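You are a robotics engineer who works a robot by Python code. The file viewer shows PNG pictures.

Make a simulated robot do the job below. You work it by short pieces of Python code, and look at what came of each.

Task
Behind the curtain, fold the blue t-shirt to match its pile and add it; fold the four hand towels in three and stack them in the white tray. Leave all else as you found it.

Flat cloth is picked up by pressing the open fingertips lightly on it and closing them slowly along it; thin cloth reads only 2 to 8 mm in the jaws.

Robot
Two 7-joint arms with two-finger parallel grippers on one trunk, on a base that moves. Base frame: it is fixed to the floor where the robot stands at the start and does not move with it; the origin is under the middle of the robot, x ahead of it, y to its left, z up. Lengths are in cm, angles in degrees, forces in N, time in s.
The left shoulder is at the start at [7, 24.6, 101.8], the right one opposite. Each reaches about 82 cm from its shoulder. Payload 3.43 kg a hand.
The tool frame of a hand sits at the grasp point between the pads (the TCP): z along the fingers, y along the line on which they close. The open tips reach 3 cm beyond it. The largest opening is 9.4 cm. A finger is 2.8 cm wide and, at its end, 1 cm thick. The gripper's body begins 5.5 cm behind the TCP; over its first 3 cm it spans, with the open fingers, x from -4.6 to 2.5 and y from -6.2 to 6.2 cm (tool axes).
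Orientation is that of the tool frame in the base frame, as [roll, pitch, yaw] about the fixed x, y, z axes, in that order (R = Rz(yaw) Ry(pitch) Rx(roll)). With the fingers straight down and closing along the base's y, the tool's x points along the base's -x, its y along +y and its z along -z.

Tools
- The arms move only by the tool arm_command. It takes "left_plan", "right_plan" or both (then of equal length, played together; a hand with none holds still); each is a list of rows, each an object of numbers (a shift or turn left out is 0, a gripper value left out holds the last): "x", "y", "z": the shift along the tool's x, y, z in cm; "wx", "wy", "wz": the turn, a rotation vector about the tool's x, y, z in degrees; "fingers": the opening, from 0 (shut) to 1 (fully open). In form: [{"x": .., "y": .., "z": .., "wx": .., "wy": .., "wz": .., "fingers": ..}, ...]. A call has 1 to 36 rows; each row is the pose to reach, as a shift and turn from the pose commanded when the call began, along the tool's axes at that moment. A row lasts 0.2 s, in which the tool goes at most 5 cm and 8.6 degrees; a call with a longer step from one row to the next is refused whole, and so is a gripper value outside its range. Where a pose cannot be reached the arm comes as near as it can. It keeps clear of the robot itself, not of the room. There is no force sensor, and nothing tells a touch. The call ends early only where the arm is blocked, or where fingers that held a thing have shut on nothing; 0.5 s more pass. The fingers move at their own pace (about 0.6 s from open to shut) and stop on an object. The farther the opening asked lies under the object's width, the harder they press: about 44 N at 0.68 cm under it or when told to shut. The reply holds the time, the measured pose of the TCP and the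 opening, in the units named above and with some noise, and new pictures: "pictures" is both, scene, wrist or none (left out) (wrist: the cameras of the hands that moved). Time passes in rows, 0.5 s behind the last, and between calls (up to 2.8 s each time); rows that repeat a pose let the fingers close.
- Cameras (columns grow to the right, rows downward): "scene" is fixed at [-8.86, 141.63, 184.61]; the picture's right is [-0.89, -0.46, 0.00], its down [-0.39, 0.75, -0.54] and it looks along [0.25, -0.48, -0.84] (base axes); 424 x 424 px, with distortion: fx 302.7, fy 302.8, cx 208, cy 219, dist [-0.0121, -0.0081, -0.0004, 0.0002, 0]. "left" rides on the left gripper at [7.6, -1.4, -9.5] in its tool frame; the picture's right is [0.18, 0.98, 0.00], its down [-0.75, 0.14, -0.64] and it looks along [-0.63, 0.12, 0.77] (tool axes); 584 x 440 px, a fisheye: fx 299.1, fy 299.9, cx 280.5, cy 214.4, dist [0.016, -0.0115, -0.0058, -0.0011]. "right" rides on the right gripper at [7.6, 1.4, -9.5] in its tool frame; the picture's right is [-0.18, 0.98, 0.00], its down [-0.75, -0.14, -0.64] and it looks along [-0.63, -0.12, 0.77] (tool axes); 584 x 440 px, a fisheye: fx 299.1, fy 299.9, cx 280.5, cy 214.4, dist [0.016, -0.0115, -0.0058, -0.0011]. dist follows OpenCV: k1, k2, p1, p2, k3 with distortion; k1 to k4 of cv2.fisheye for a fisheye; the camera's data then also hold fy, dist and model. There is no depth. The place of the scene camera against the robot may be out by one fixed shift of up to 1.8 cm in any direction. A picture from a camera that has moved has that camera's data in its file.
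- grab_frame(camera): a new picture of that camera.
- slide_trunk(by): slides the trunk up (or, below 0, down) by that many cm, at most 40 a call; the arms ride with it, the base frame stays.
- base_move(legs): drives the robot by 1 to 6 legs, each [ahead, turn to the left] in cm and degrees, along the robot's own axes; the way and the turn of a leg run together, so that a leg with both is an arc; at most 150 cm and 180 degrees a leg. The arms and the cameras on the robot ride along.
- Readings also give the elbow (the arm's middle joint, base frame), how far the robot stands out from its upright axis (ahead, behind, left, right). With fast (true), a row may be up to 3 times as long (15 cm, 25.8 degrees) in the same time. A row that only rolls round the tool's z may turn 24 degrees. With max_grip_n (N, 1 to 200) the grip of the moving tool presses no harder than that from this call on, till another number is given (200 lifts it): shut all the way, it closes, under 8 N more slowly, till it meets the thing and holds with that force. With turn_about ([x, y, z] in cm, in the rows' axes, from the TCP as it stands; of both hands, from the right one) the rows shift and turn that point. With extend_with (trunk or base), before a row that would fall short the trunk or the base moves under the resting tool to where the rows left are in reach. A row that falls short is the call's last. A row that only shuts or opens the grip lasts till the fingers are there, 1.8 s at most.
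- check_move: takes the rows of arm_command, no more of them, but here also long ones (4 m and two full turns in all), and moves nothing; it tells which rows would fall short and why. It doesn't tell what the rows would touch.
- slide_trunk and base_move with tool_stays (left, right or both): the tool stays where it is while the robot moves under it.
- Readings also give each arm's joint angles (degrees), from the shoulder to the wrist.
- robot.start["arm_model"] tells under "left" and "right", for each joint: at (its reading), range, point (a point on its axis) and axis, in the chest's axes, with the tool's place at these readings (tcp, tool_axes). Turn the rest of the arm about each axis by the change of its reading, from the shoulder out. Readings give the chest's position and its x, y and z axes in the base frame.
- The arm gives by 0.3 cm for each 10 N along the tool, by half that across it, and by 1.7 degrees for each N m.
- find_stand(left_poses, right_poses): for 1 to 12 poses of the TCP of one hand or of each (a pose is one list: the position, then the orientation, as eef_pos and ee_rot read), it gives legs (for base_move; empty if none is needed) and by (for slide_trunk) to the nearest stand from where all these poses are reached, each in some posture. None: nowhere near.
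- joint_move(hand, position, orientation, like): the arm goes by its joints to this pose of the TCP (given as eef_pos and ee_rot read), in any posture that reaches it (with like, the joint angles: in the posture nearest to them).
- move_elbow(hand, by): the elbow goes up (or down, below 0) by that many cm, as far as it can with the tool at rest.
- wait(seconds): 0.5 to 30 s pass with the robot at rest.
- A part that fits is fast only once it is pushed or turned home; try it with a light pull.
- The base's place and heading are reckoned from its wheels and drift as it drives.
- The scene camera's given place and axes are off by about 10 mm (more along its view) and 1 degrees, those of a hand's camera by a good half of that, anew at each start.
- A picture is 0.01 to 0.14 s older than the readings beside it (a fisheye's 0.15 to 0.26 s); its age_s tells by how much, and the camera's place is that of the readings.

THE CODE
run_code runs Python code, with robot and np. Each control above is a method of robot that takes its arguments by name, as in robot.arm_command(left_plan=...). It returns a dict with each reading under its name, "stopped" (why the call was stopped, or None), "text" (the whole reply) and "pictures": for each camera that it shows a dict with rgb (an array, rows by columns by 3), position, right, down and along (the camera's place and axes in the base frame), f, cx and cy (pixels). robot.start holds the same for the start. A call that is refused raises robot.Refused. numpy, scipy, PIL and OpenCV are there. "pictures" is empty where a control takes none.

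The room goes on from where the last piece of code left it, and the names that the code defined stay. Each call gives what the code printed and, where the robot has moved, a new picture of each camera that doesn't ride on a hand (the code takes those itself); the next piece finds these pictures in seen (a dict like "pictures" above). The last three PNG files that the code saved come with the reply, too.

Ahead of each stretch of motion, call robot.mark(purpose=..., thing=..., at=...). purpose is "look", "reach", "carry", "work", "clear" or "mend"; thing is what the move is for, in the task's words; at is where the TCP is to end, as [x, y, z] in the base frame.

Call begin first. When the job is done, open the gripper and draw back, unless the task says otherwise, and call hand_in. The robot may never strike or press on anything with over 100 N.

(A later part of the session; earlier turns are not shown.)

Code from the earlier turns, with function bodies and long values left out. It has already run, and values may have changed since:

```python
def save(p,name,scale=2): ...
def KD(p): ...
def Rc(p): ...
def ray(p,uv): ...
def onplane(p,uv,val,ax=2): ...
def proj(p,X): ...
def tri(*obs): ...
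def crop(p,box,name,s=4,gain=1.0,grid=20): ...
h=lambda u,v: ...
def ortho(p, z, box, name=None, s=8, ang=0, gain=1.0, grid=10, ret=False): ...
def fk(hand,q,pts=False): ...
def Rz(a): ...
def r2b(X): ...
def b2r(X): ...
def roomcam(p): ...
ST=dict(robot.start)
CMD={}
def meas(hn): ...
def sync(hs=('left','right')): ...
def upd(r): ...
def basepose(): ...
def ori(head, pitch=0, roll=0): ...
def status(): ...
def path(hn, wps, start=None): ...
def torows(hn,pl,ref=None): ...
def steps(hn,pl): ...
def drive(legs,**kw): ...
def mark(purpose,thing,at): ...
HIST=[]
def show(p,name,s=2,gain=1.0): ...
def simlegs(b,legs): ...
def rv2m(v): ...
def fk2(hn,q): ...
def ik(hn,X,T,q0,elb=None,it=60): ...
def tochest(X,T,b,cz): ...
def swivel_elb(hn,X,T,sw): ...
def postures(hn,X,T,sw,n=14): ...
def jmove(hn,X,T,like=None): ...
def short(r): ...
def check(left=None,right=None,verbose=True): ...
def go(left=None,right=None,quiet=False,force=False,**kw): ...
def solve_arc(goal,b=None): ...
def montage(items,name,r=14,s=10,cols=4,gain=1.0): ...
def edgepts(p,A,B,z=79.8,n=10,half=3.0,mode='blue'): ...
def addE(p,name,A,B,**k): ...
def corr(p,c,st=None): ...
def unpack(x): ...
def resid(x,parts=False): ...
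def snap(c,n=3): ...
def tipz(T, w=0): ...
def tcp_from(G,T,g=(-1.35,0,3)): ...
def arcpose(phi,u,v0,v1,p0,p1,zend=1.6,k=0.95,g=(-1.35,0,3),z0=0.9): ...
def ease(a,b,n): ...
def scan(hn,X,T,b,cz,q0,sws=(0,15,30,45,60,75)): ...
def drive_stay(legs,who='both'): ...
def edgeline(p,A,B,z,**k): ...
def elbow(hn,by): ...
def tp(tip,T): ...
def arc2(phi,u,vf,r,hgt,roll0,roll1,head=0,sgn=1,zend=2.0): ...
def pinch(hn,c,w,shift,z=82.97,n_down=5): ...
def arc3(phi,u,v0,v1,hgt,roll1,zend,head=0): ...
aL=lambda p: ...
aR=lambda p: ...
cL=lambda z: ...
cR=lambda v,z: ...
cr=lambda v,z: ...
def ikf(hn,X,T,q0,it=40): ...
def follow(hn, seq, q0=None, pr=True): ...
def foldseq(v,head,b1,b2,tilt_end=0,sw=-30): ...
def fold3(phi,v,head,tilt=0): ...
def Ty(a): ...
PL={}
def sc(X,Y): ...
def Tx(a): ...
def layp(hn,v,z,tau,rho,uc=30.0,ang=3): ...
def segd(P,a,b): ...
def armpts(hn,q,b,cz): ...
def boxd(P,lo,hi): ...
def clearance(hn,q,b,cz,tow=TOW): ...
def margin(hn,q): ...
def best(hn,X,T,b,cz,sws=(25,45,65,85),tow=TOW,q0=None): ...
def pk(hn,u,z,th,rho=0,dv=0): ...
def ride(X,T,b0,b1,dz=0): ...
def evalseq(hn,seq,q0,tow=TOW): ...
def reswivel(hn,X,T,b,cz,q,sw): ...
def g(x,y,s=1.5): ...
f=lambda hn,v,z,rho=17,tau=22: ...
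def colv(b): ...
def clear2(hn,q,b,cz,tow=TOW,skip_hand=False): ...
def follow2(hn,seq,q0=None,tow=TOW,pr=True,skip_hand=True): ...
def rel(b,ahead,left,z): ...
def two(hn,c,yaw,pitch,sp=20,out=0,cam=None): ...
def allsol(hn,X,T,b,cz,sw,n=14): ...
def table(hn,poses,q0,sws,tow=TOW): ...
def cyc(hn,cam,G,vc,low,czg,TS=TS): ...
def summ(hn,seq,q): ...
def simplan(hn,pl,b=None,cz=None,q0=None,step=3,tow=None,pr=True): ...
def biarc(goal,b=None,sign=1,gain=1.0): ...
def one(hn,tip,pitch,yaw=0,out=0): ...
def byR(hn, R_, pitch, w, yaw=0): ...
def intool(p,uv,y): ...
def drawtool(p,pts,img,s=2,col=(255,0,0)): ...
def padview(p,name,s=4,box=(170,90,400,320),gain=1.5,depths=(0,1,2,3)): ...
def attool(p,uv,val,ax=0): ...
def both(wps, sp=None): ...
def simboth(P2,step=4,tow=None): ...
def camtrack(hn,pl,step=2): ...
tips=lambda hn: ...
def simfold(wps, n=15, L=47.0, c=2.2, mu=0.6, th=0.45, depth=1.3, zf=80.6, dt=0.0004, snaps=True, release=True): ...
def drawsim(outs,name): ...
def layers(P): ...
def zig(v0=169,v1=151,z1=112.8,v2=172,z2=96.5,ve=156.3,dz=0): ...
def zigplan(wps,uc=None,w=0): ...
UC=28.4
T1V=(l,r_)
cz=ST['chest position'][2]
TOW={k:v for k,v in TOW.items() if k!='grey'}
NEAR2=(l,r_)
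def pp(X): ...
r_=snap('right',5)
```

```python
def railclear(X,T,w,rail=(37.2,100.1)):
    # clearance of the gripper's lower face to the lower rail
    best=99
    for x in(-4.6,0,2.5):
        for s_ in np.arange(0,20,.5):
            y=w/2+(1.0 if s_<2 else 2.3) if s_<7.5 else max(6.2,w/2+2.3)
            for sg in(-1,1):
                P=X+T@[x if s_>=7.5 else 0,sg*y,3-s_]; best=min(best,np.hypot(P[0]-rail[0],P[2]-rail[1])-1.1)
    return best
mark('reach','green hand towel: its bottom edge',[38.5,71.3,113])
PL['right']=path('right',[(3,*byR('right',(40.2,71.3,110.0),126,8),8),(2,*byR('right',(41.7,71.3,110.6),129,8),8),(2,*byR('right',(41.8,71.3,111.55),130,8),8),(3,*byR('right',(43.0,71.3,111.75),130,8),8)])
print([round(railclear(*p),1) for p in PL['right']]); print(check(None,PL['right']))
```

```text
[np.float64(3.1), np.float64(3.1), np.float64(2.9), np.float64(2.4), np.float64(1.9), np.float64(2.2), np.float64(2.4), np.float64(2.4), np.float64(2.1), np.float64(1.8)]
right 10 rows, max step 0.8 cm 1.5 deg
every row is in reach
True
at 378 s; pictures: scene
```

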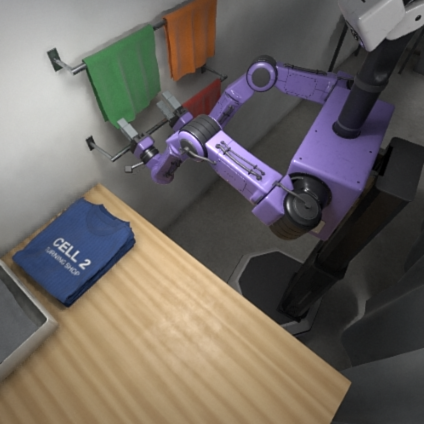

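```python
go(None,PL['right'])
r_=snap('right',5); padview(r_,'c.png',gain=1.6,box=(130,40,420,340),s=3)
```

```text
t 382.1 stopped None base [-32.02  66.7   10.5 ] chest z 124.31 out [75.0, 27.0, 31.0, 31.0]
  left [ 34.45  91.52 112.18] err [ 0.05  0.02 -0.02] rot err 0.1 w 0.3 elbow [ -1.04  92.65 130.4 ] q [ 108.  -10.    5.   78. -145. -110.  124.]
  right [ 38.16  71.32 112.86] err [ 0.03  0.02 -0.03] rot err 0.1 w 8.05 elbow [  5.86  56.05 124.8 ] q [ 97. -12.  17.  60. -34. 122.  22.]
at 382 s; pictures: scene, c.png
```

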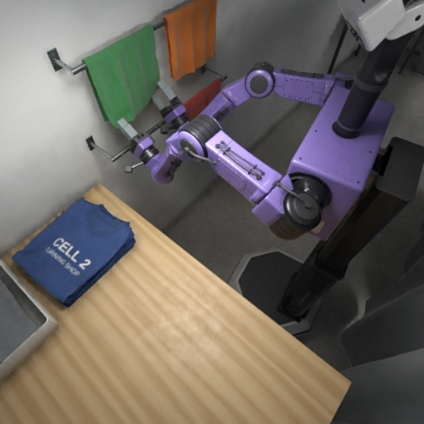

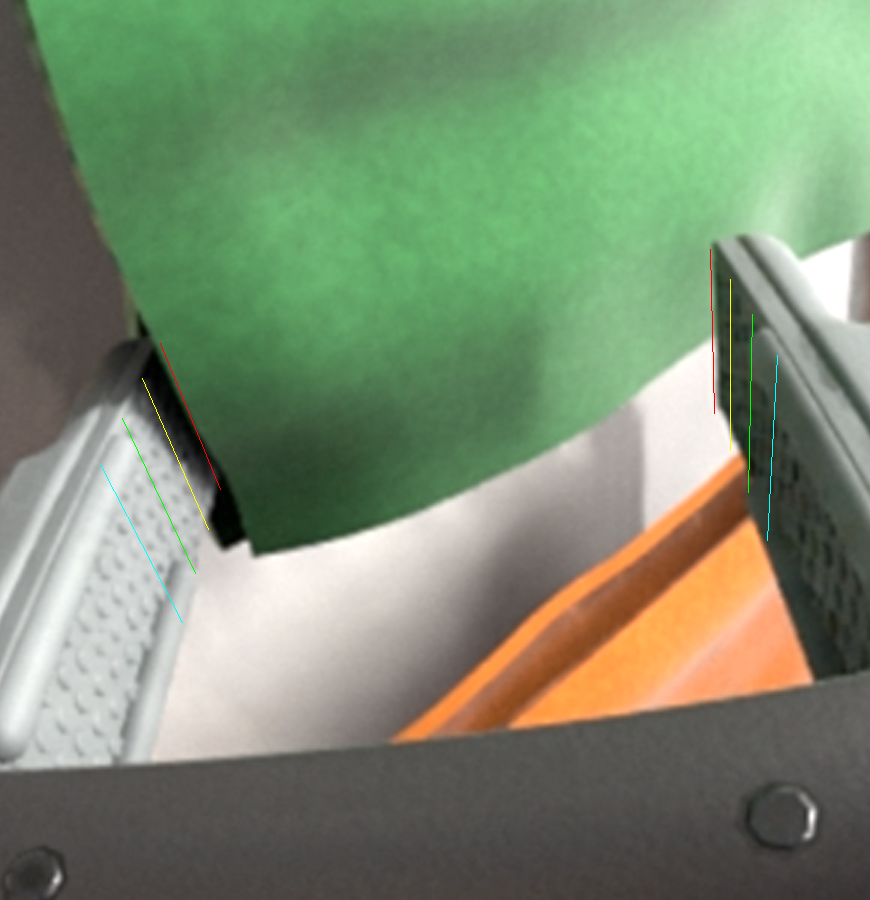

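```python
pts=[(130+x/3,40+y/3) for x,y in((255,553),(320,543),(400,517),(500,477),(600,422),(700,350))]
for v in(68.5,69.0,69.5): print(v,onplane(r_,pts,v,1)[:,[0,2]].round(1).tolist())
print(onplane(r_,[(130+222/3,40+548/3)],68.5,1).round(1),r_['position'])
rp=[p for p in HIST if p['cam']=='right'][-2]
print(tri((r_,pts[0]),(rp,h(476,376))))
for v in(68.5,69.0): print(v,onplane(rp,[h(476,376),h(540,347),h(600,320),h(690,282)],v,1)[:,[0,2]].round(1).tolist())
```

```text
68.5 [[42.9, 111.8], [42.1, 112.7], [41.5, 114.0], [40.9, 115.8], [40.6, 118.1], [40.6, 121.2]]
69.0 [[42.2, 111.6], [41.5, 112.5], [41.0, 113.7], [40.4, 115.4], [40.1, 117.6], [40.1, 120.5]]
69.5 [[41.6, 111.4], [40.9, 112.2], [40.4, 113.4], [39.9, 115.0], [39.6, 117.0], [39.6, 119.9]]
[[ 43.5  68.5 111.4]] [ 30.94  78.02 108.35]
(array([ 47.81,  64.57, 113.15]), array([0.07, 0.07]))
68.5 [[41.9, 111.4], [41.7, 113.6], [41.6, 115.9], [41.3, 119.7]]
69.0 [[41.1, 111.2], [41.0, 113.3], [40.8, 115.5], [40.6, 119.1]]
at 382 s; pictures: none, as the robot has not moved
```

```python
PL['right']=path('right',[(2,*byR('right',(43.3,71.3,111.2),130,8),8),(1,None,None,8)])
print([round(railclear(*p),1) for p in PL['right']])
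go(None,PL['right'])
r_=snap('right',5); padview(r_,'c.png',gain=1.6,box=(130,40,420,340),s=3)
```

```text
[np.float64(1.4), np.float64(1.2), np.float64(1.2)]
t 382.9 stopped None base [-32.02  66.7   10.5 ] chest z 124.31 out [76.0, 27.0, 31.0, 31.0]
  left [ 34.45  91.52 112.18] err [ 0.05  0.02 -0.02] rot err 0.1 w 0.3 elbow [ -1.04  92.65 130.4 ] q [ 108.  -10.    5.   78. -145. -110.  124.]
  right [ 38.43  71.32 112.38] err [0.   0.02 0.04] rot err 0.1 w 8.05 elbow [  5.89  55.95 124.1 ] q [ 95. -12.  17.  58. -34. 121.  22.]
at 383 s; pictures: scene, c.png
```

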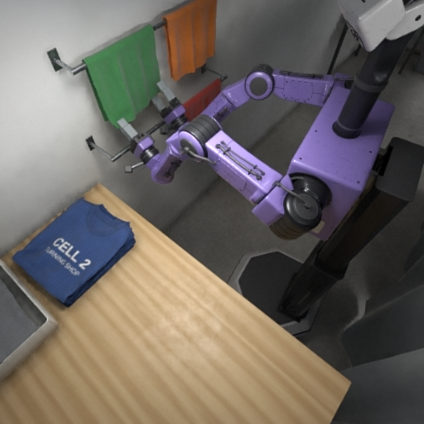

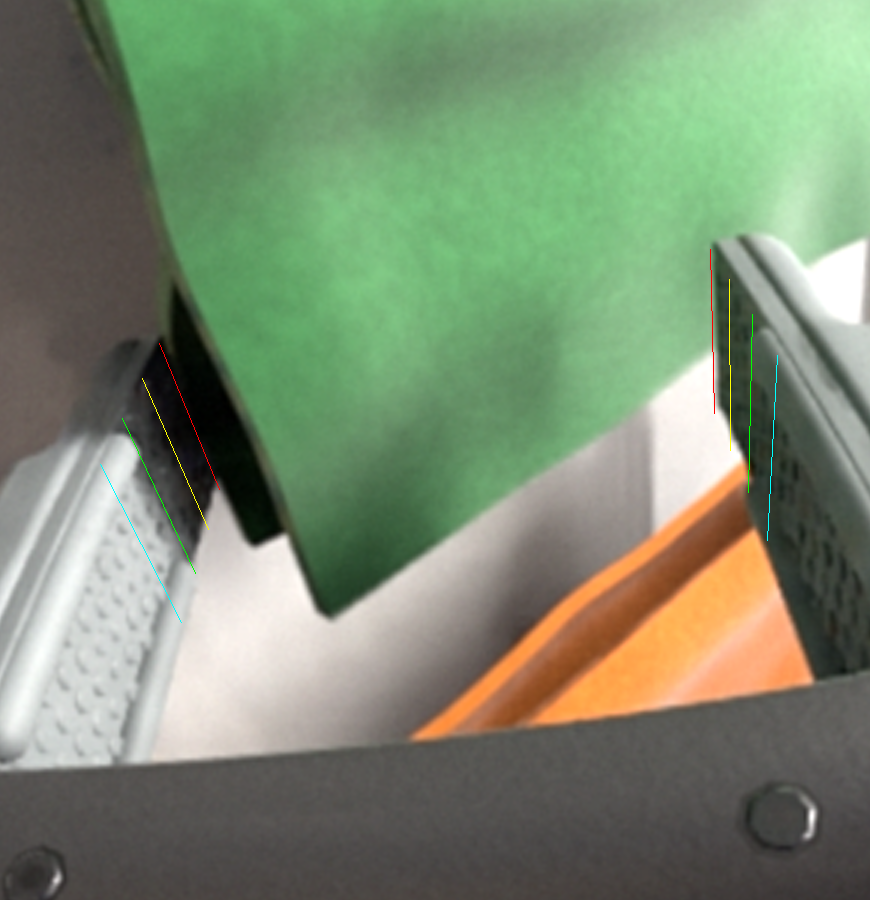

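```python
f3=lambda x,y:(130+x/3,40+y/3)
for v in(68.5,69.0): print(v,'front',onplane(r_,[f3(330,617),f3(450,535),f3(600,430),f3(700,358)],v,1)[:,[0,2]].round(1).tolist(),'back',onplane(r_,[f3(255,545)],v,1)[:,[0,2]].round(1))
print('front corner',tri((r_,f3(328,617)),(rp,h(476,376)),(NEAR2[1],h(555,290))))
for z in(111.0,111.2,111.4):
    print(z,'front',onplane(r_,[f3(100,0),f3(150,190),f3(180,280),f3(250,430),f3(290,540),f3(322,610)],z)[:,:2].round(1).tolist())
    print(z,'back',onplane(r_,[f3(165,270),f3(170,330),f3(190,410),f3(225,490),f3(253,543)],z)[:,:2].round(1).tolist())
crop(r_,(165,100,255,255),'c.png',s=7,gain=3.5)
```

```text
68.5 front [[40.8, 111.3], [40.7, 113.8], [40.7, 117.4], [40.7, 120.5]] back [[ 43.3 111.4]]
69.0 front [[40.3, 111.2], [40.2, 113.5], [40.2, 116.9], [40.2, 119.8]] back [[ 42.7 111.2]]
front corner (array([ 40.12,  69.44, 110.86]), array([0.23, 0.19, 0.19]))
111.0 front [[40.3, 77.8], [40.7, 75.6], [40.7, 74.4], [40.2, 72.5], [40.2, 70.7], [40.1, 69.4]]
111.0 back [[41.1, 74.5], [41.8, 73.5], [42.3, 72.0], [42.2, 70.6], [41.9, 69.7]]
111.2 front [[40.9, 77.8], [41.3, 75.4], [41.3, 74.2], [40.7, 72.2], [40.8, 70.2], [40.6, 68.9]]
111.2 back [[41.7, 74.3], [42.5, 73.2], [43.0, 71.6], [42.9, 70.1], [42.6, 69.1]]
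111.4 front [[41.5, 77.7], [41.9, 75.3], [41.9, 74.0], [41.3, 71.8], [41.4, 69.7], [41.2, 68.3]]
111.4 back [[42.4, 74.0], [43.2, 72.9], [43.7, 71.2], [43.6, 69.6], [43.3, 68.6]]
at 383 s; pictures: c.png
```

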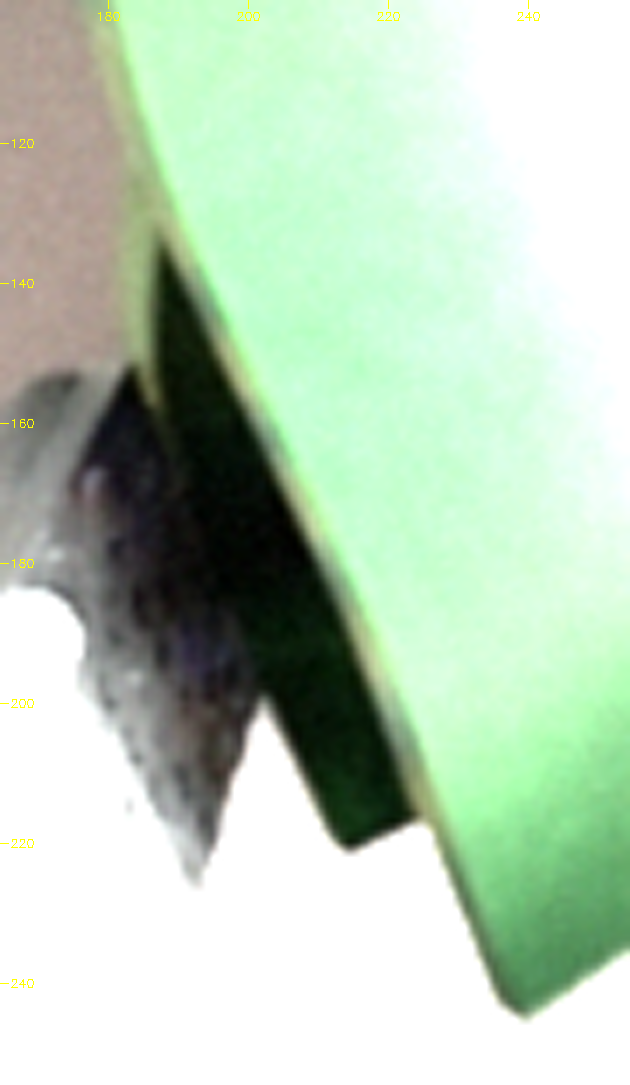

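```python
PL['right']=path('right',[(2,*byR('right',(42.1,71.2,110.8),130,7.6),7.6),(3,*byR('right',(42.1,71.2,112.2),130,6),6),(1,None,None,6)])
print([round(railclear(*p),1) for p in PL['right']])
go(None,PL['right'])
r_=snap('right',5); padview(r_,'c.png',gain=1.8,box=(130,40,420,340),s=3)
```

```text
[np.float64(1.5), np.float64(1.6), np.float64(1.6), np.float64(1.8), np.float64(1.8), np.float64(1.8)]
t 385.2 stopped None base [-32.02  66.7   10.5 ] chest z 124.31 out [74.0, 27.0, 31.0, 31.0]
  left [ 34.44  91.53 112.18] err [ 0.04  0.03 -0.02] rot err 0.1 w 0.3 elbow [ -1.04  92.65 130.3 ] q [ 108.  -10.    5.   78. -145. -110.  124.]
  right [ 37.85  71.27 112.57] err [-0.02  0.07  0.  ] rot err 0.0 w 6.04 elbow [  5.84  56.15 124.7 ] q [ 97. -12.  16.  60. -34. 123.  21.]
at 385 s; pictures: scene, c.png
```

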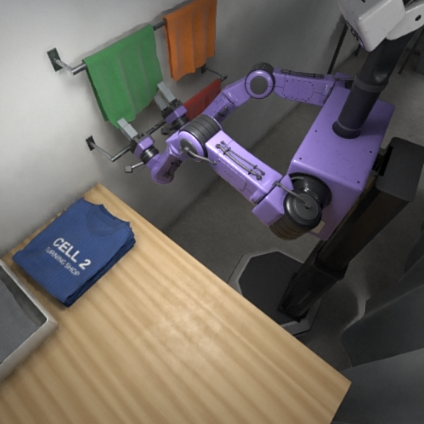

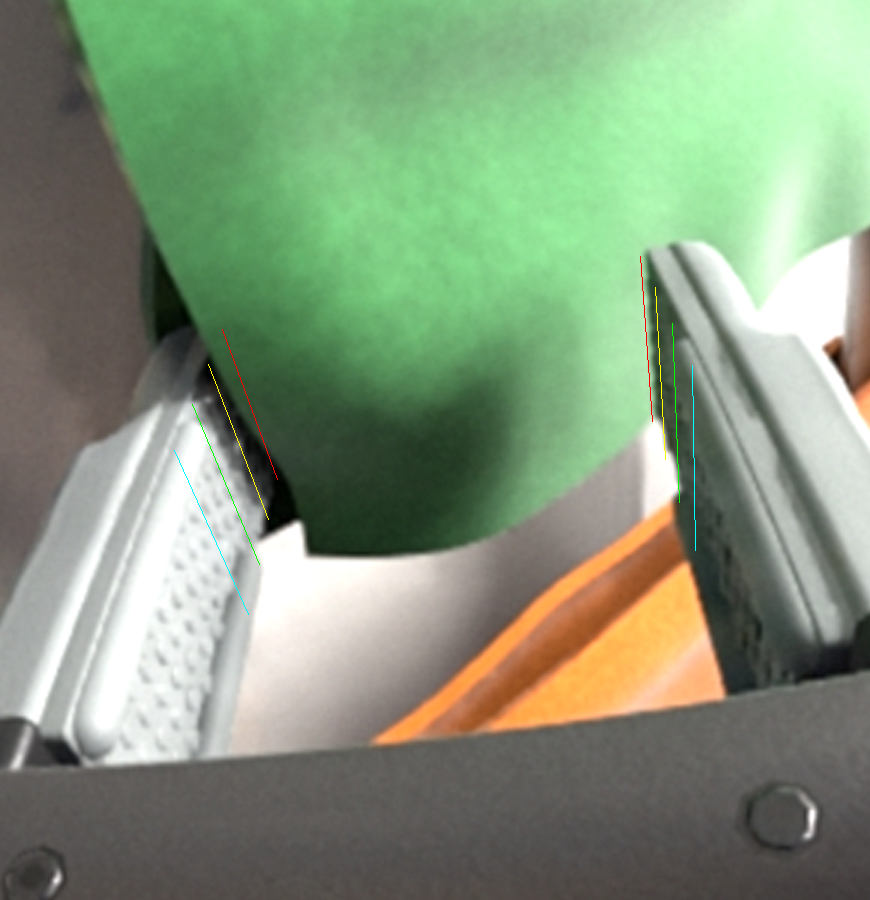

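```python
PL['right']=path('right',[(2,*byR('right',(42.7,71.2,111.6),130,7.6),7.6),(2,*byR('right',(43.8,71.2,111.6),130,8),8),(1,None,None,8)])
print([round(railclear(*p),1) for p in PL['right']])
go(None,PL['right'])
r_=snap('right',5); padview(r_,'c.png',gain=1.8,box=(130,40,420,340),s=3)
```

```text
[np.float64(1.8), np.float64(1.8), np.float64(1.5), np.float64(1.2), np.float64(1.2)]
t 387.2 stopped None base [-32.02  66.7   10.5 ] chest z 124.31 out [76.0, 27.0, 31.0, 31.0]
  left [ 34.46  91.52 112.18] err [ 0.06  0.02 -0.02] rot err 0.1 w 0.3 elbow [ -1.04  92.65 130.4 ] q [ 108.  -10.    5.   78. -145. -110.  124.]
  right [ 38.94  71.24 112.71] err [ 0.01  0.04 -0.03] rot err 0.0 w 8.05 elbow [  6.01  55.88 124.  ] q [ 95. -12.  17.  57. -34. 120.  23.]
at 387 s; pictures: scene, c.png
```

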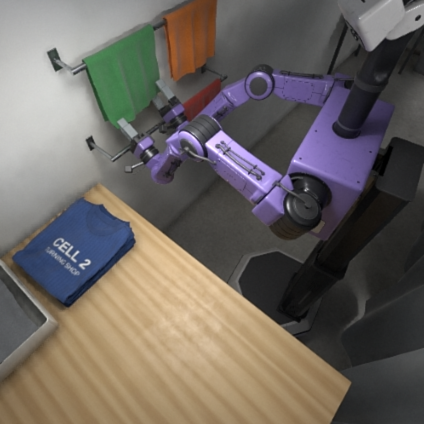

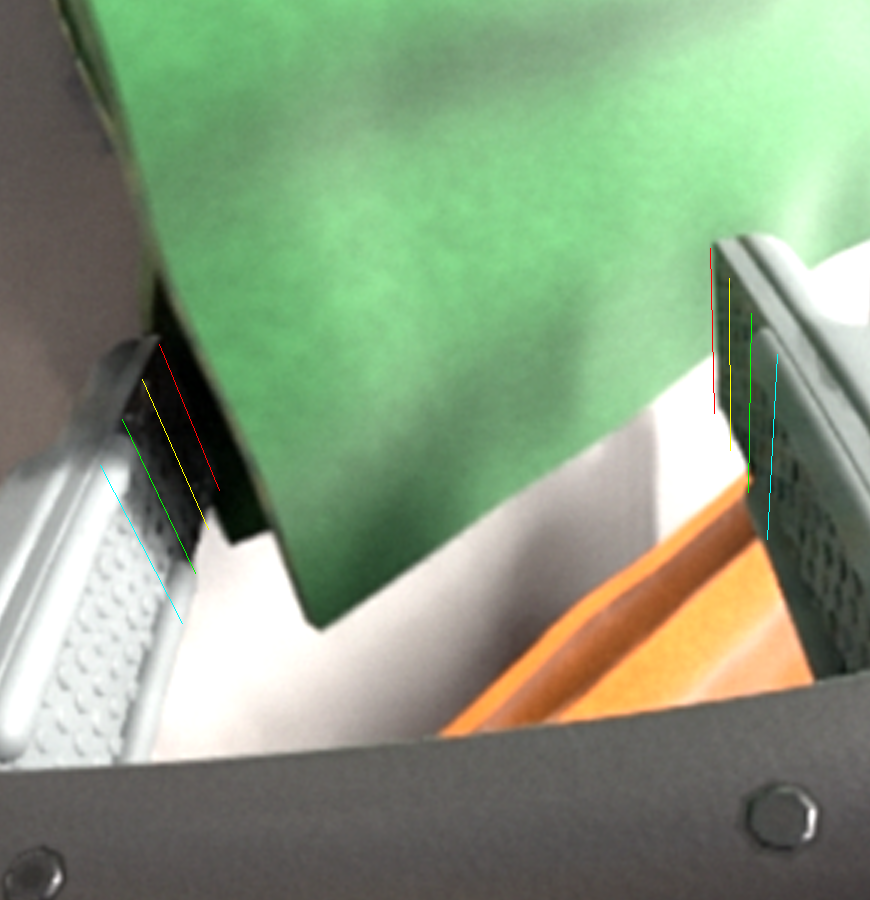

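```python
PL['right']=path('right',[(2,*byR('right',(42.9,71.3,112.1),129,6.0),6.0),(2,*byR('right',(42.6,71.3,112.6),128,4.0),4.0),(5,*byR('right',(42.3,71.3,112.9),127,0.3),0),(2,None,None,0),(4,*one('right',(36.5,70.6,113.7),120),0)])
print([round(railclear(*p),1) for p in PL['right']])
```

```text
[np.float64(1.4), np.float64(1.4), np.float64(1.4), np.float64(1.2), np.float64(1.0), np.float64(0.7), np.float64(0.3), np.float64(0.1), np.float64(0.0), np.float64(0.0), np.float64(0.0), np.float64(0.6), np.float64(1.7), np.float64(3.2), np.float64(5.0)]
at 387 s; pictures: none, as the robot has not moved
```

```python
PL['right']=path('right',[(2,*byR('right',(42.9,71.3,112.1),128,6.0),6.0),(2,*byR('right',(42.6,71.3,112.6),124.5,4.2),4.2),(5,*byR('right',(42.2,71.3,113.0),120,0.3),0),(2,None,None,0),(4,*one('right',(36.5,70.6,113.7),120),0)])
print([round(railclear(*p),1) for p in PL['right']])
go(None,PL['right'])
r_=snap('right',5); show(r_,'r.png',2,1.5)
```

```text
[np.float64(1.5), np.float64(1.6), np.float64(1.9), np.float64(2.0), np.float64(2.0), np.float64(1.9), np.float64(1.7), np.float64(1.5), np.float64(1.5), np.float64(1.5), np.float64(1.5), np.float64(1.8), np.float64(2.5), np.float64(3.5), np.float64(5.0)]
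t 390.8 stopped None base [-32.02  66.7   10.5 ] chest z 124.44 out [73.0, 27.0, 31.0, 31.0]
  left [ 34.44  91.55 112.18] err [ 0.04  0.05 -0.02] rot err 0.1 w 0.3 elbow [ -1.04  92.65 130.4 ] q [ 108.  -10.    5.   78. -145. -110.  124.]
  right [ 33.89  70.64 112.24] err [-0.01  0.04  0.04] rot err 0.1 w 0.3 elbow [  5.66  55.18 130.1 ] q [107. -10.  21.  81. -32. 126.  19.]
at 391 s; pictures: scene, r.png
```

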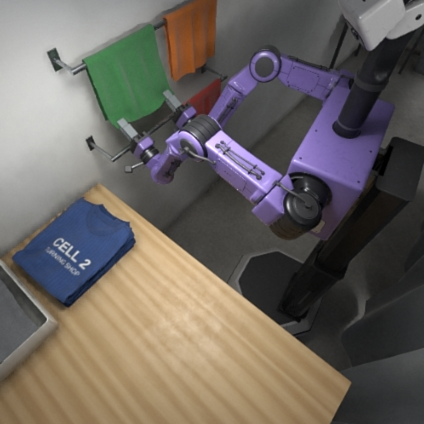

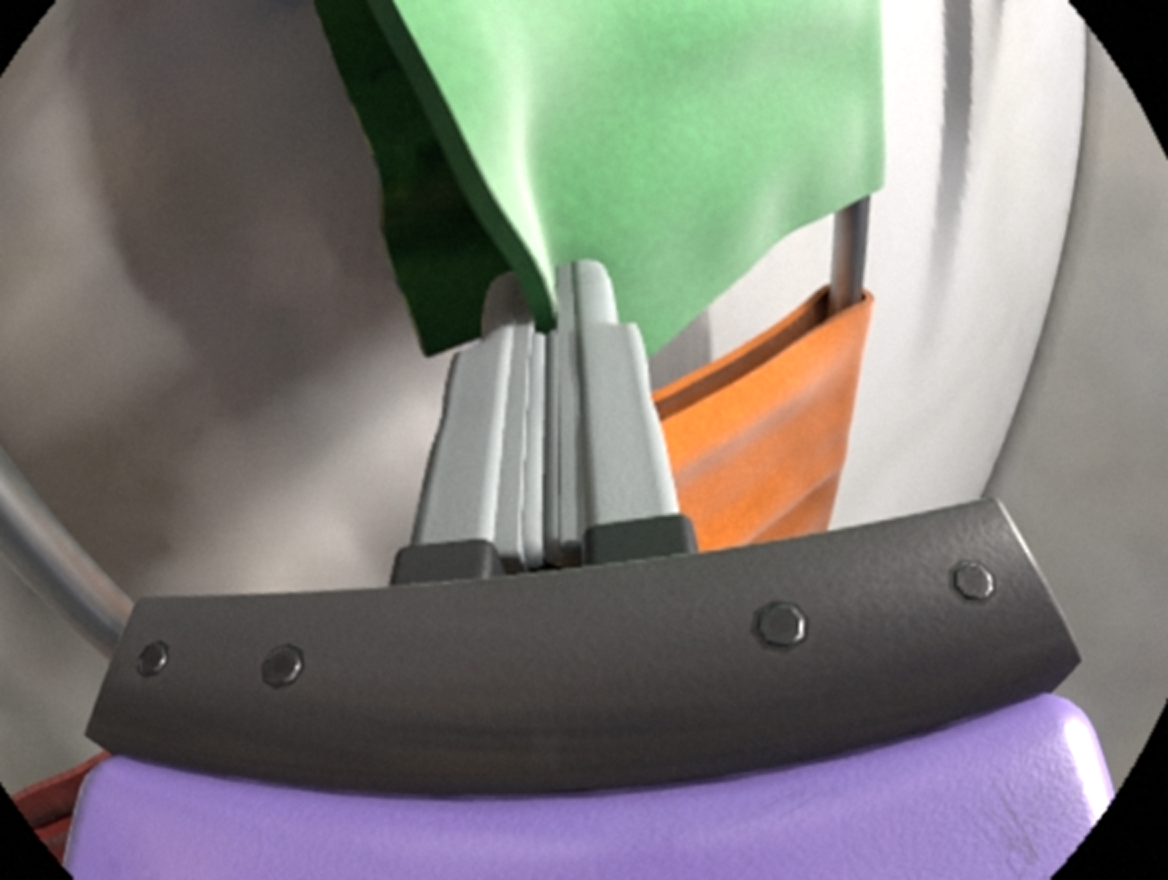

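```python
SP=21.2; TOW={k:v for k,v in TOW.items() if k!='green'}
b0=basepose()
mark('carry','green hand towel: off the rail to the tray',[28.4,166.5,131.5])
P2=both([(4,(30,80.5,115.5),3,110,0),(6,(21,79,120.5),7,76,0),(6,(10.5,77.5,128.5),10,44,0)])
print(check(*P2)); simboth(P2,4)
go(*P2)
s=snap('scene',3); l=snap('left')
show(s,'s.png',2,1.2); show(l,'l.png',1.5,1.2)
```

```text
left 16 rows, max step 2.5 cm 5.7 deg
right 16 rows, max step 2.4 cm 5.7 deg
every row is in reach
True
  l [ 29.  91. 116.] hd 11 q [ 125.   -4.   12.  107. -143. -113.  119.] e 0.0 m 19 cl 21.4 rail elb [ -4.  94. 139.]
  l [ 23.  90. 118.] hd 11 q [ 154.   -3.   18.  131. -144.  -78.  101.] e 0.0 m 13 cl 32.7 rail elb [-14.  93. 149.]
  l [ 16.  89. 123.] hd 11 q [ 154.   43.   46.  139. -108.  -72.   35.] e 0.0 m 5 cl 36.4 curtain elb [-21. 112. 144.]
  l [  9.  88. 128.] hd 11 q [152.  51.  71. 131. -56. -94.  16.] e 0.0 m 13 cl 36.4 curtain elb [-23. 114. 142.]
  r [ 31.  70. 116.] hd 11 q [119.  -3.  30. 105. -32. 127.  15.] e 0.0 m 20 cl 20.0 red elb [  5.  51. 136.]
  r [ 25.  69. 118.] hd 11 q [130.  18.  47. 127. -11. 107.   8.] e 0.0 m 17 cl 28.8 orange elb [  3.  41. 141.]
  r [ 19.  68. 123.] hd 11 q [137.  34.  65. 134.  27.  95. -11.] e 0.0 m 10 cl 32.7 orange elb [ -0.  33. 142.]
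  r [ 12.  67. 128.] hd 11 q [144.  39.  80. 126.  63. 100. -34.] e 0.0 m 18 cl 36.1 orange elb [ -3.  31. 144.]
t 394.9 stopped None base [-32.02  66.7   10.5 ] chest z 124.3 out [45.0, 27.0, 51.0, 47.0]
  left [  6.67  87.56 130.61] err [ 0.07 -0.01 -0.05] rot err 0.2 w 0.3 elbow [-27.04 111.78 146.  ] q [169.  44.  55. 131. -54. -80.   9.]
  right [ 10.34  66.77 130.63] err [ 0.05  0.07 -0.03] rot err 0.2 w 0.3 elbow [ -4.03  30.9  144.2 ] q [146.  39.  78. 126.  65.  98. -33.]
at 395 s; pictures: scene, s.png, l.png
```

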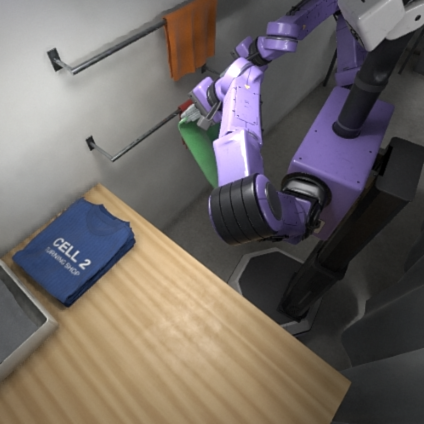

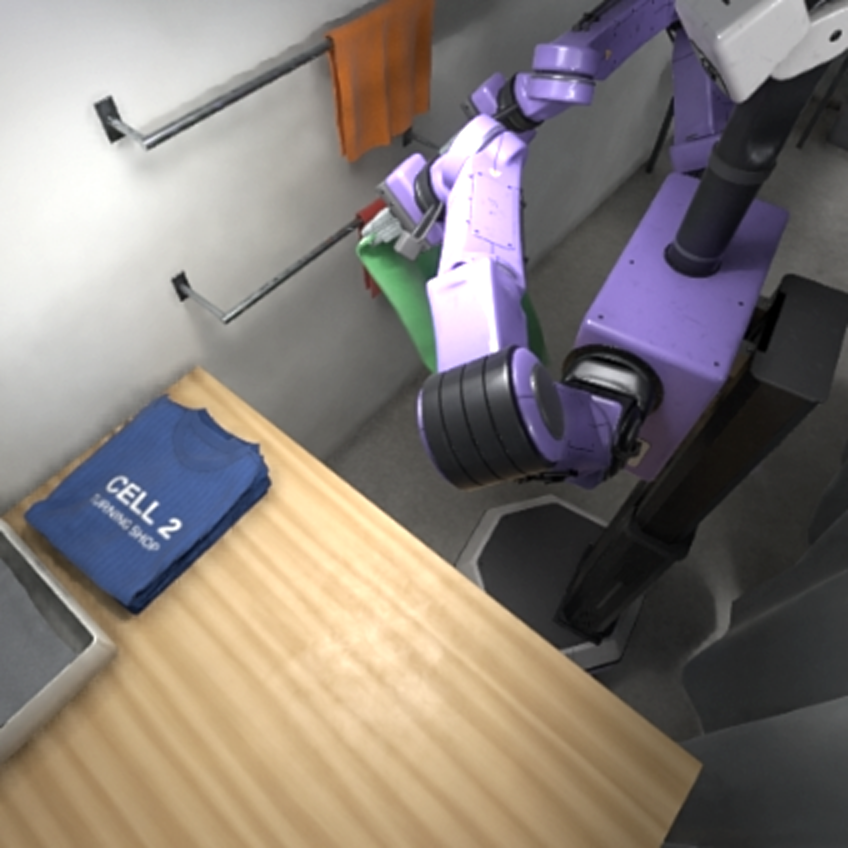

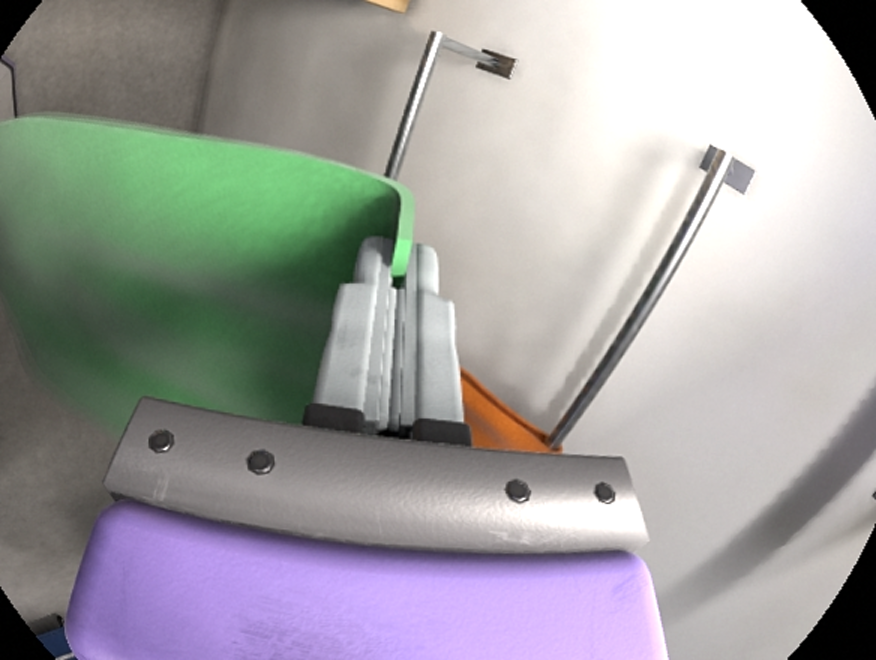

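```python
def carry_to_tray(TS=(-5.7,100.5,70.3),legs=None):
    b0=basepose(); cz=ST['chest position'][2]
    P2=both([(9,rel(b0,60,5,137.5),b0[2]+8,70,0)]); go(*P2)
    Xc,Tc=tochest(*CMD['right'][:2],b0,cz)
    elbow('right',float(swivel_elb('right',Xc,Tc,28)[2]+cz-ST['right_elbow'][2]))
    legs=legs or biarc(TS); sl=simlegs(b0,legs); print(np.round(legs,1),max(colv(b) for b in sl))
    cl={hn:[round(clear2(hn,np.array(ST[hn+'_joint angles']),tuple(b),cz,TOW)[0]) for b in sl[::4]] for hn in('left','right')}; print(cl)
    print([(ride(*CMD['right'][:2],b0,tuple(b))[0][:2]).round(0).tolist() for b in sl[::4]])
    return legs,min(min(v) for v in cl.values()),max(colv(b) for b in sl)
legs,c,cv=carry_to_tray()
if c>=3 and cv<99:
    drive(legs)
    l=snap('left'); r_=snap('right'); show(l,'l.png',1.5,1.1); show(r_,'r.png',1.5,1.1)
```

```text
t 400.4 stopped None base [-32.02  66.7   10.5 ] chest z 124.27 out [62.0, 27.0, 48.0, 45.0]
  left [ 20.04  91.75 138.52] err [ 0.02  0.04 -0.01] rot err 0.3 w 0.3 elbow [-19.26 111.05 144.3 ] q [149.  39.  63. 114. -90. -84.  19.]
  right [ 26.76  71.68 138.51] err [ 0.01  0.07 -0.02] rot err 0.2 w 0.3 elbow [ -0.14  34.08 142.4 ] q [136.  33.  73. 105.  44.  72. -33.]
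t 401.8 stopped None base [-32.02  66.7   10.5 ] chest z 124.35 out [62.0, 27.0, 48.0, 40.0]
  left [ 20.06  91.71 138.5 ] err [ 0.04  0.   -0.03] rot err 0.3 w 0.3 elbow [-19.26 111.05 144.3 ] q [149.  39.  62. 114. -90. -84.  19.]
  right [ 26.78  71.67 138.45] err [ 0.03  0.07 -0.08] rot err 0.3 w 0.3 elbow [ -8.31  38.21 150.1 ] q [161.  20.  45. 105.  66.  46. -16.]
[[22.6 52.7]
 [22.6  7.1]] 98.22212931535861
{'left': [21, 22, 26, 32, 29, 24, 25, 26, 27, 28, 29], 'right': [15, 12, 11, 13, 19, 16, 14, 13, 11, 10, 9]}
[[27.0, 72.0], [29.0, 84.0], [29.0, 96.0], [27.0, 108.0], [23.0, 119.0], [17.0, 130.0], [18.0, 134.0], [18.0, 139.0], [19.0, 144.0], [19.0, 149.0], [20.0, 154.0]]
t 406.9 stopped None base [ -6.39 100.51  70.9 ] chest z 124.29 out [62.0, 27.0, 48.0, 40.0]
  left [ -2.76 157.78 138.53] err [0. 0. 0.] rot err 0.0 w 0.3 elbow [-38.89 133.23 144.  ] q [148.  40.  64. 114. -90. -85.  20.]
  right [ 18.06 153.85 138.57] err [0. 0. 0.] rot err 0.0 w 0.3 elbow [ 30.12 106.9  150.  ] q [161.  20.  46. 105.  66.  46. -16.]
at 407 s; pictures: scene, l.png, r.png
```

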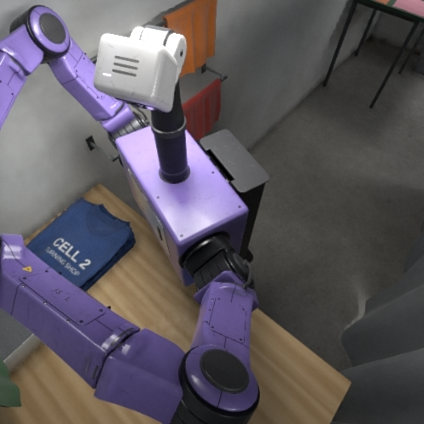

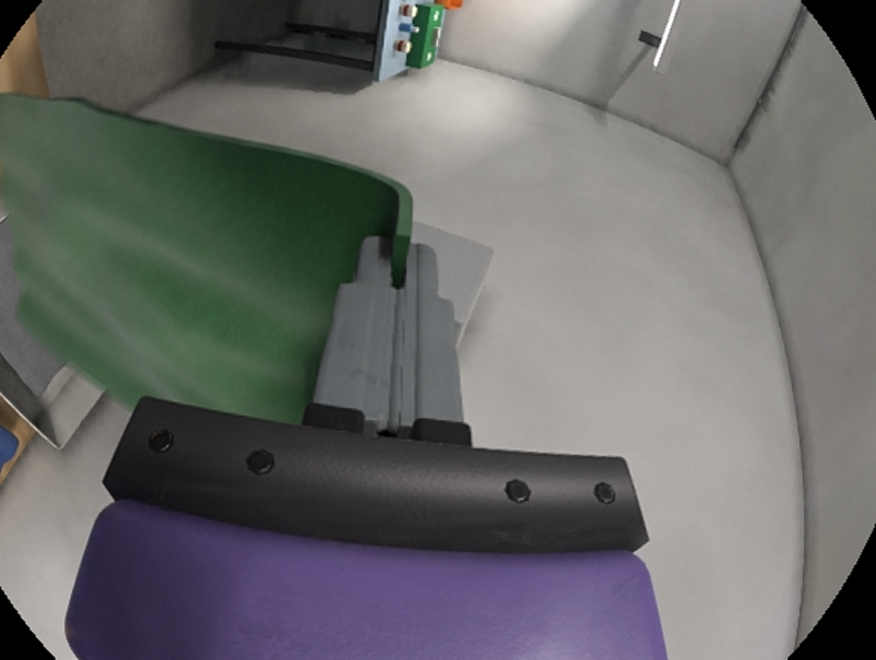

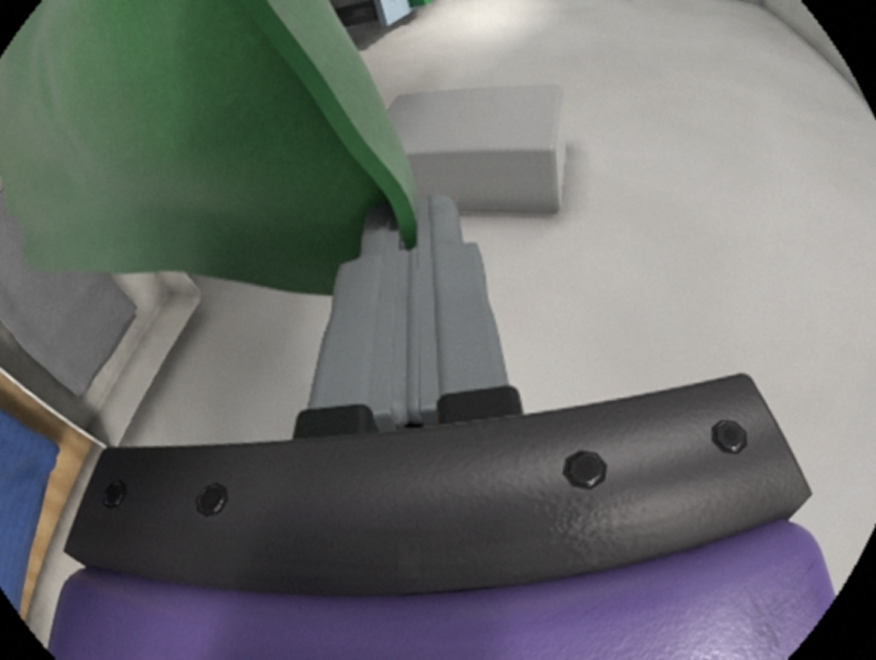

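```python
print(onplane(l,[g(59,448)],88.9).round(1),onplane(r_,[g(201,296)],88.9).round(1),'grey corners',onplane(r_,[g(135,313),g(82,395)],81.5).round(1))
print('T1 grey',onplane(T1V[1],[g(473,124),g(464,138),g(304,187)],81.5).round(1))
DZ=1.4
for wps in ([(9,166,137,60),(6,168,128.6+DZ,54)],):
    P2=both([(9,(28,165,137.3),89,60,0),(6,(UC,167.9,128.8+DZ),90,54,0)]); print(check(*P2)); qs=simboth(P2,8)
b0=basepose()
for hn in('left','right'):
    follow2(hn,[(*two(hn,(UC,v,z+DZ),90,p,SP),b0,cz) for v,z,p in((151,112.8,15),(171.3,96.9,52),(155.6,84.3,22))],qs[hn])
```

```text
[[ 46.8 149.3  88.9]] [[ 46.9 175.5  88.9]] grey corners [[ 43.2 168.5  81.5]
 [ 42.8 153.7  81.5]]
T1 grey [[ 42.4 169.   81.5]
 [ 43.4 167.9  81.5]
 [ 42.7 153.3  81.5]]
left 15 rows, max step 3.5 cm 1.6 deg
right 15 rows, max step 3.7 cm 1.6 deg
every row is in reach
True
  l [ 17. 165. 137.] hd 71 q [131.  -6.  68.  55. -74. -92.  13.] e 0.0 m 17 cl 28.9 wall elb [-15. 134. 142.]
  l [ 18. 168. 130.] hd 71 q [120.  -9.  72.  44. -76. -93.  10.] e 0.0 m 14 cl 27.4 wall elb [-12. 136. 138.]
  r [ 38. 164. 137.] hd 71 q [135.  35.  56.  69. 100.  45. -87.] e 0.0 m 35 cl 4.9 rail elb [ 39. 112. 141.]
  r [ 39. 168. 130.] hd 71 q [ 124.   28.   59.   56.  106.   49. -100.] e 0.0 m 31 cl 6.2 wall elb [ 38. 117. 138.]
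  l [ 18. 151. 114.] hd 71 q [ 113.   -1.   79.   67.  -46. -106.   29.] e 0.0 m 22 cl 27.4 wall elb [-15. 139. 135.]
  l [ 18. 171.  98.] hd 71 q [  87.  -11.   65.   39. -108.  -72.   21.] e 0.0 m 12 cl 16.5 trayL elb [-11. 139. 121.]
  l [ 18. 156.  86.] hd 71 q [ 77.  -6.  75.  54. -93. -82.  22.] e 0.0 m 17 cl 9.6 trayF elb [-13. 139. 117.]
  r [ 39. 151. 114.] hd 71 q [ 133.   37.   43.   80.  102.   78. -105.] e 0.0 m 37 cl 3.6 wall elb [ 41. 112. 139.]
  r [ 39. 171.  98.] hd 71 q [ 90.  23.  61.  47. 104.  20. -93.] e 0.0 m 22 cl 6.2 wall elb [ 37. 122. 123.]
  r [ 39. 156.  86.] hd 71 q [ 96.  31.  45.  67. 100.  38. -88.] e 0.0 m 42 cl 4.3 wall elb [ 40. 119. 125.]
at 410 s; pictures: scene
```

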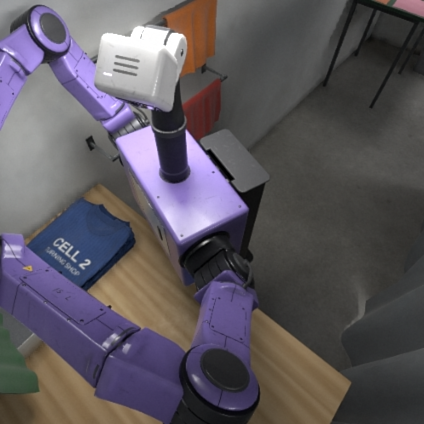

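```python
P2=both([(10,(28,165,137.3),89,60,0),(6,(UC,168.3,128.6+DZ),90,54,0)])
go(*P2)
l=snap('left'); r_=snap('right')
show(l,'l.png',1.5,1.1); ortho(l,83+DZ,(8,52,150,180),'ol.png',s=18,gain=1.2,grid=5)
```

```text
t 416.5 stopped None base [ -6.39 100.52  70.9 ] chest z 124.24 out [80.0, 27.0, 31.0, 44.0]
  left [ 17.79 165.89 131.76] err [-0.01  0.02 -0.  ] rot err 0.2 w 0.3 elbow [-11.67 135.45 137.5 ] q [121. -12.  67.  40. -73. -90.   7.]
  right [ 38.99 165.85 131.75] err [-0.01 -0.02 -0.01] rot err 0.2 w 0.3 elbow [ 37.19 117.4  137.7 ] q [ 123.   28.   59.   55.  107.   49. -101.]
at 417 s; pictures: scene, l.png, ol.png
```

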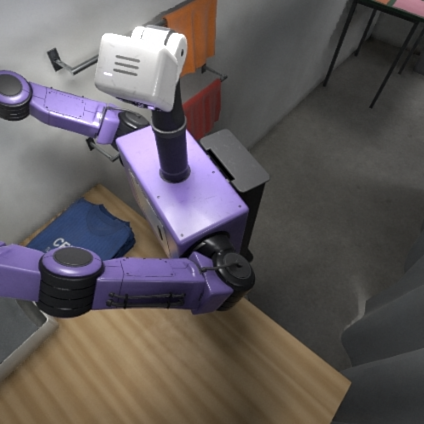

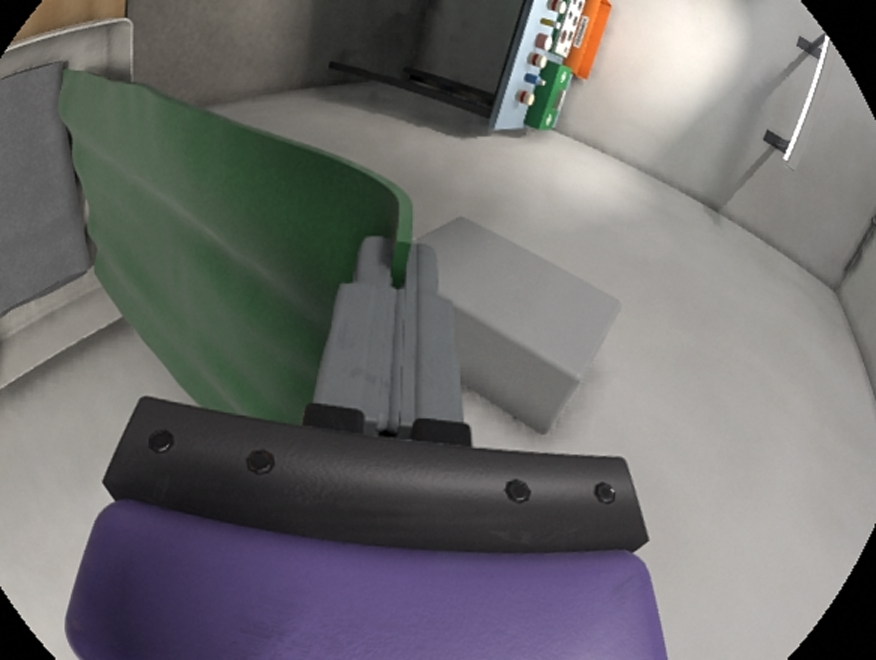

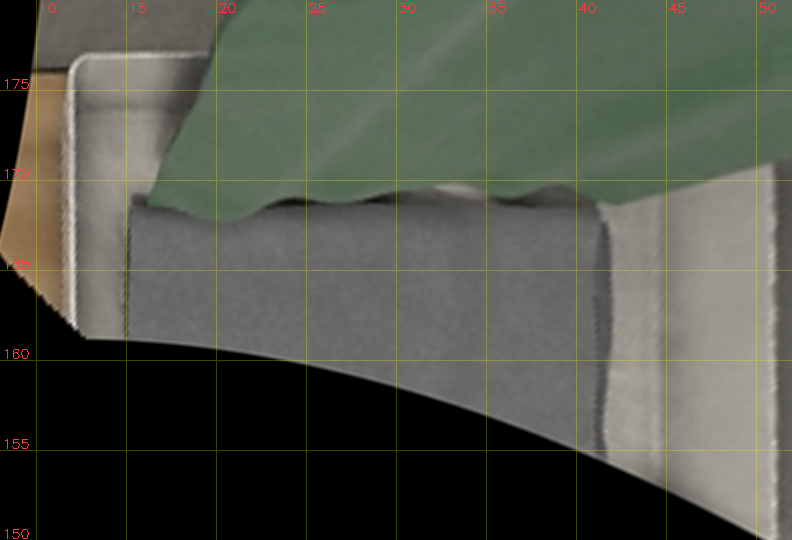

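```python
mark('work','green hand towel: fold in three on the stack',[UC,154.6,88.4])
P2=zigplan([(4,166.8,125.6+DZ,52),(4,161.6,122.3+DZ,43),(7,151,112.7+DZ,15)])
go(*P2)
l=snap('left'); r_=snap('right')
show(l,'l.png',1.5,1.1); ortho(l,81+DZ,(8,52,145,180),'ol.png',s=18,gain=1.4,grid=5); ortho(r_,81+DZ,(30,52,145,180),'or.png',s=18,gain=1.4,grid=5)
```

```text
t 420.3 stopped None base [ -6.39 100.52  70.9 ] chest z 124.29 out [66.0, 27.0, 31.0, 49.0]
  left [ 17.84 150.21 116.96] err [ 0.04 -0.01 -0.04] rot err 0.3 w 0.3 elbow [-15.03 138.35 136.2 ] q [ 116.   -3.   73.   66.  -42. -101.   25.]
  right [ 39.06 150.21 117.  ] err [ 0.06 -0.01  0.  ] rot err 0.3 w 0.3 elbow [ 40.34 111.88 139.4 ] q [ 134.   38.   42.   81.  103.   77. -104.]
at 420 s; pictures: scene, l.png, ol.png, or.png
```

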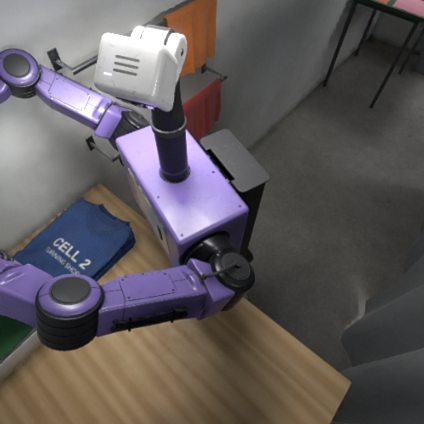

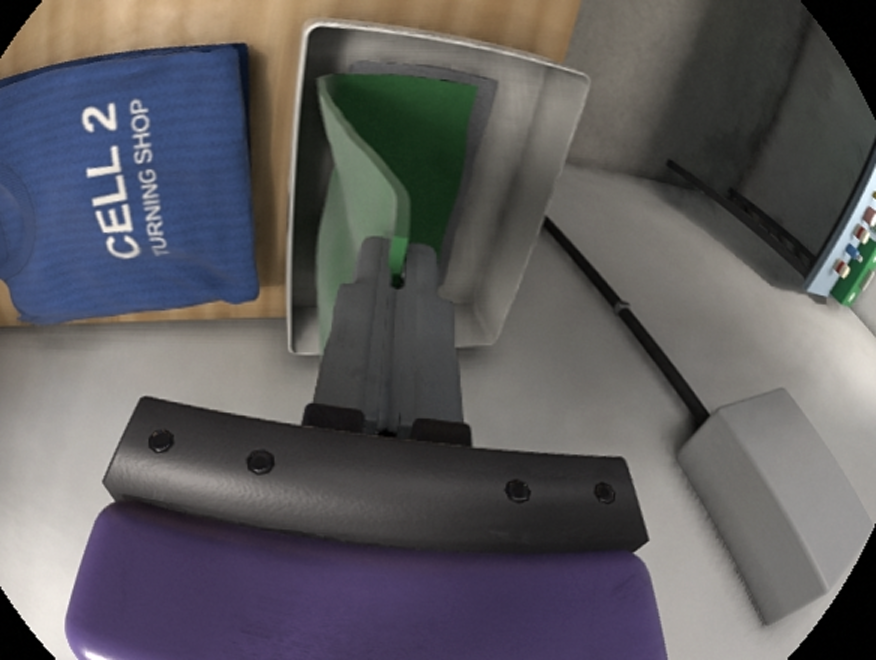

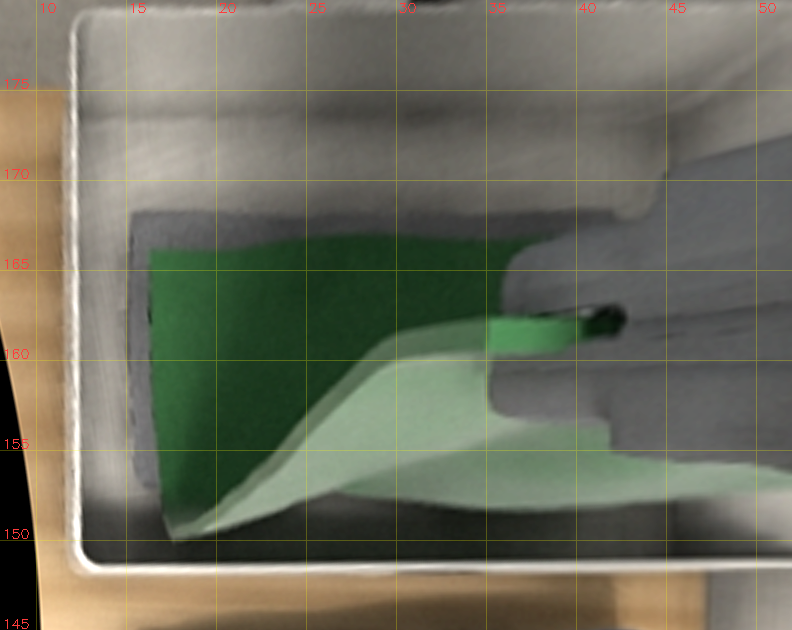

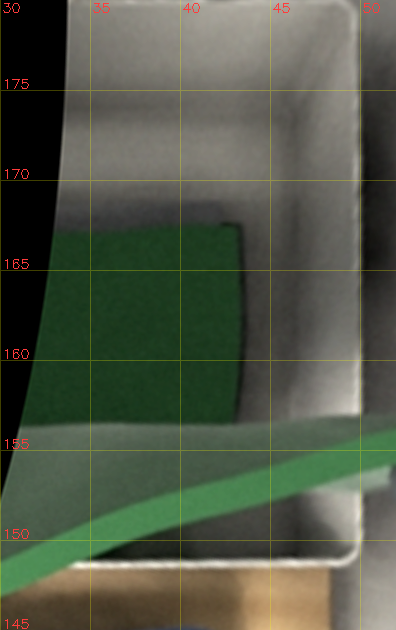

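```python
P2=zigplan([(3,154.7,111.1+DZ,22),(9,170.4,96.9+DZ,50)])
go(*P2)
l=snap('left'); r_=snap('right')
show(l,'l.png',1.5,1.3); show(r_,'r.png',1.5,1.3); ortho(l,81.3+DZ,(8,52,145,180),'ol.png',s=18,gain=1.4,grid=5)
```

```text
t 424.6 stopped None base [ -6.39 100.52  70.9 ] chest z 124.34 out [82.0, 27.0, 31.0, 42.0]
  left [ 17.84 168.05 100.15] err [ 0.04 -0.05 -0.08] rot err 0.4 w 0.3 elbow [ -9.56 137.8  123.8 ] q [ 93. -15.  48.  39. -90. -66.  21.]
  right [ 38.93 168.11 100.22] err [-0.07  0.01 -0.01] rot err 0.3 w 0.3 elbow [ 36.93 121.97 123.6 ] q [ 92.  24.  59.  49. 103.  22. -92.]
at 425 s; pictures: scene, l.png, r.png, ol.png
```

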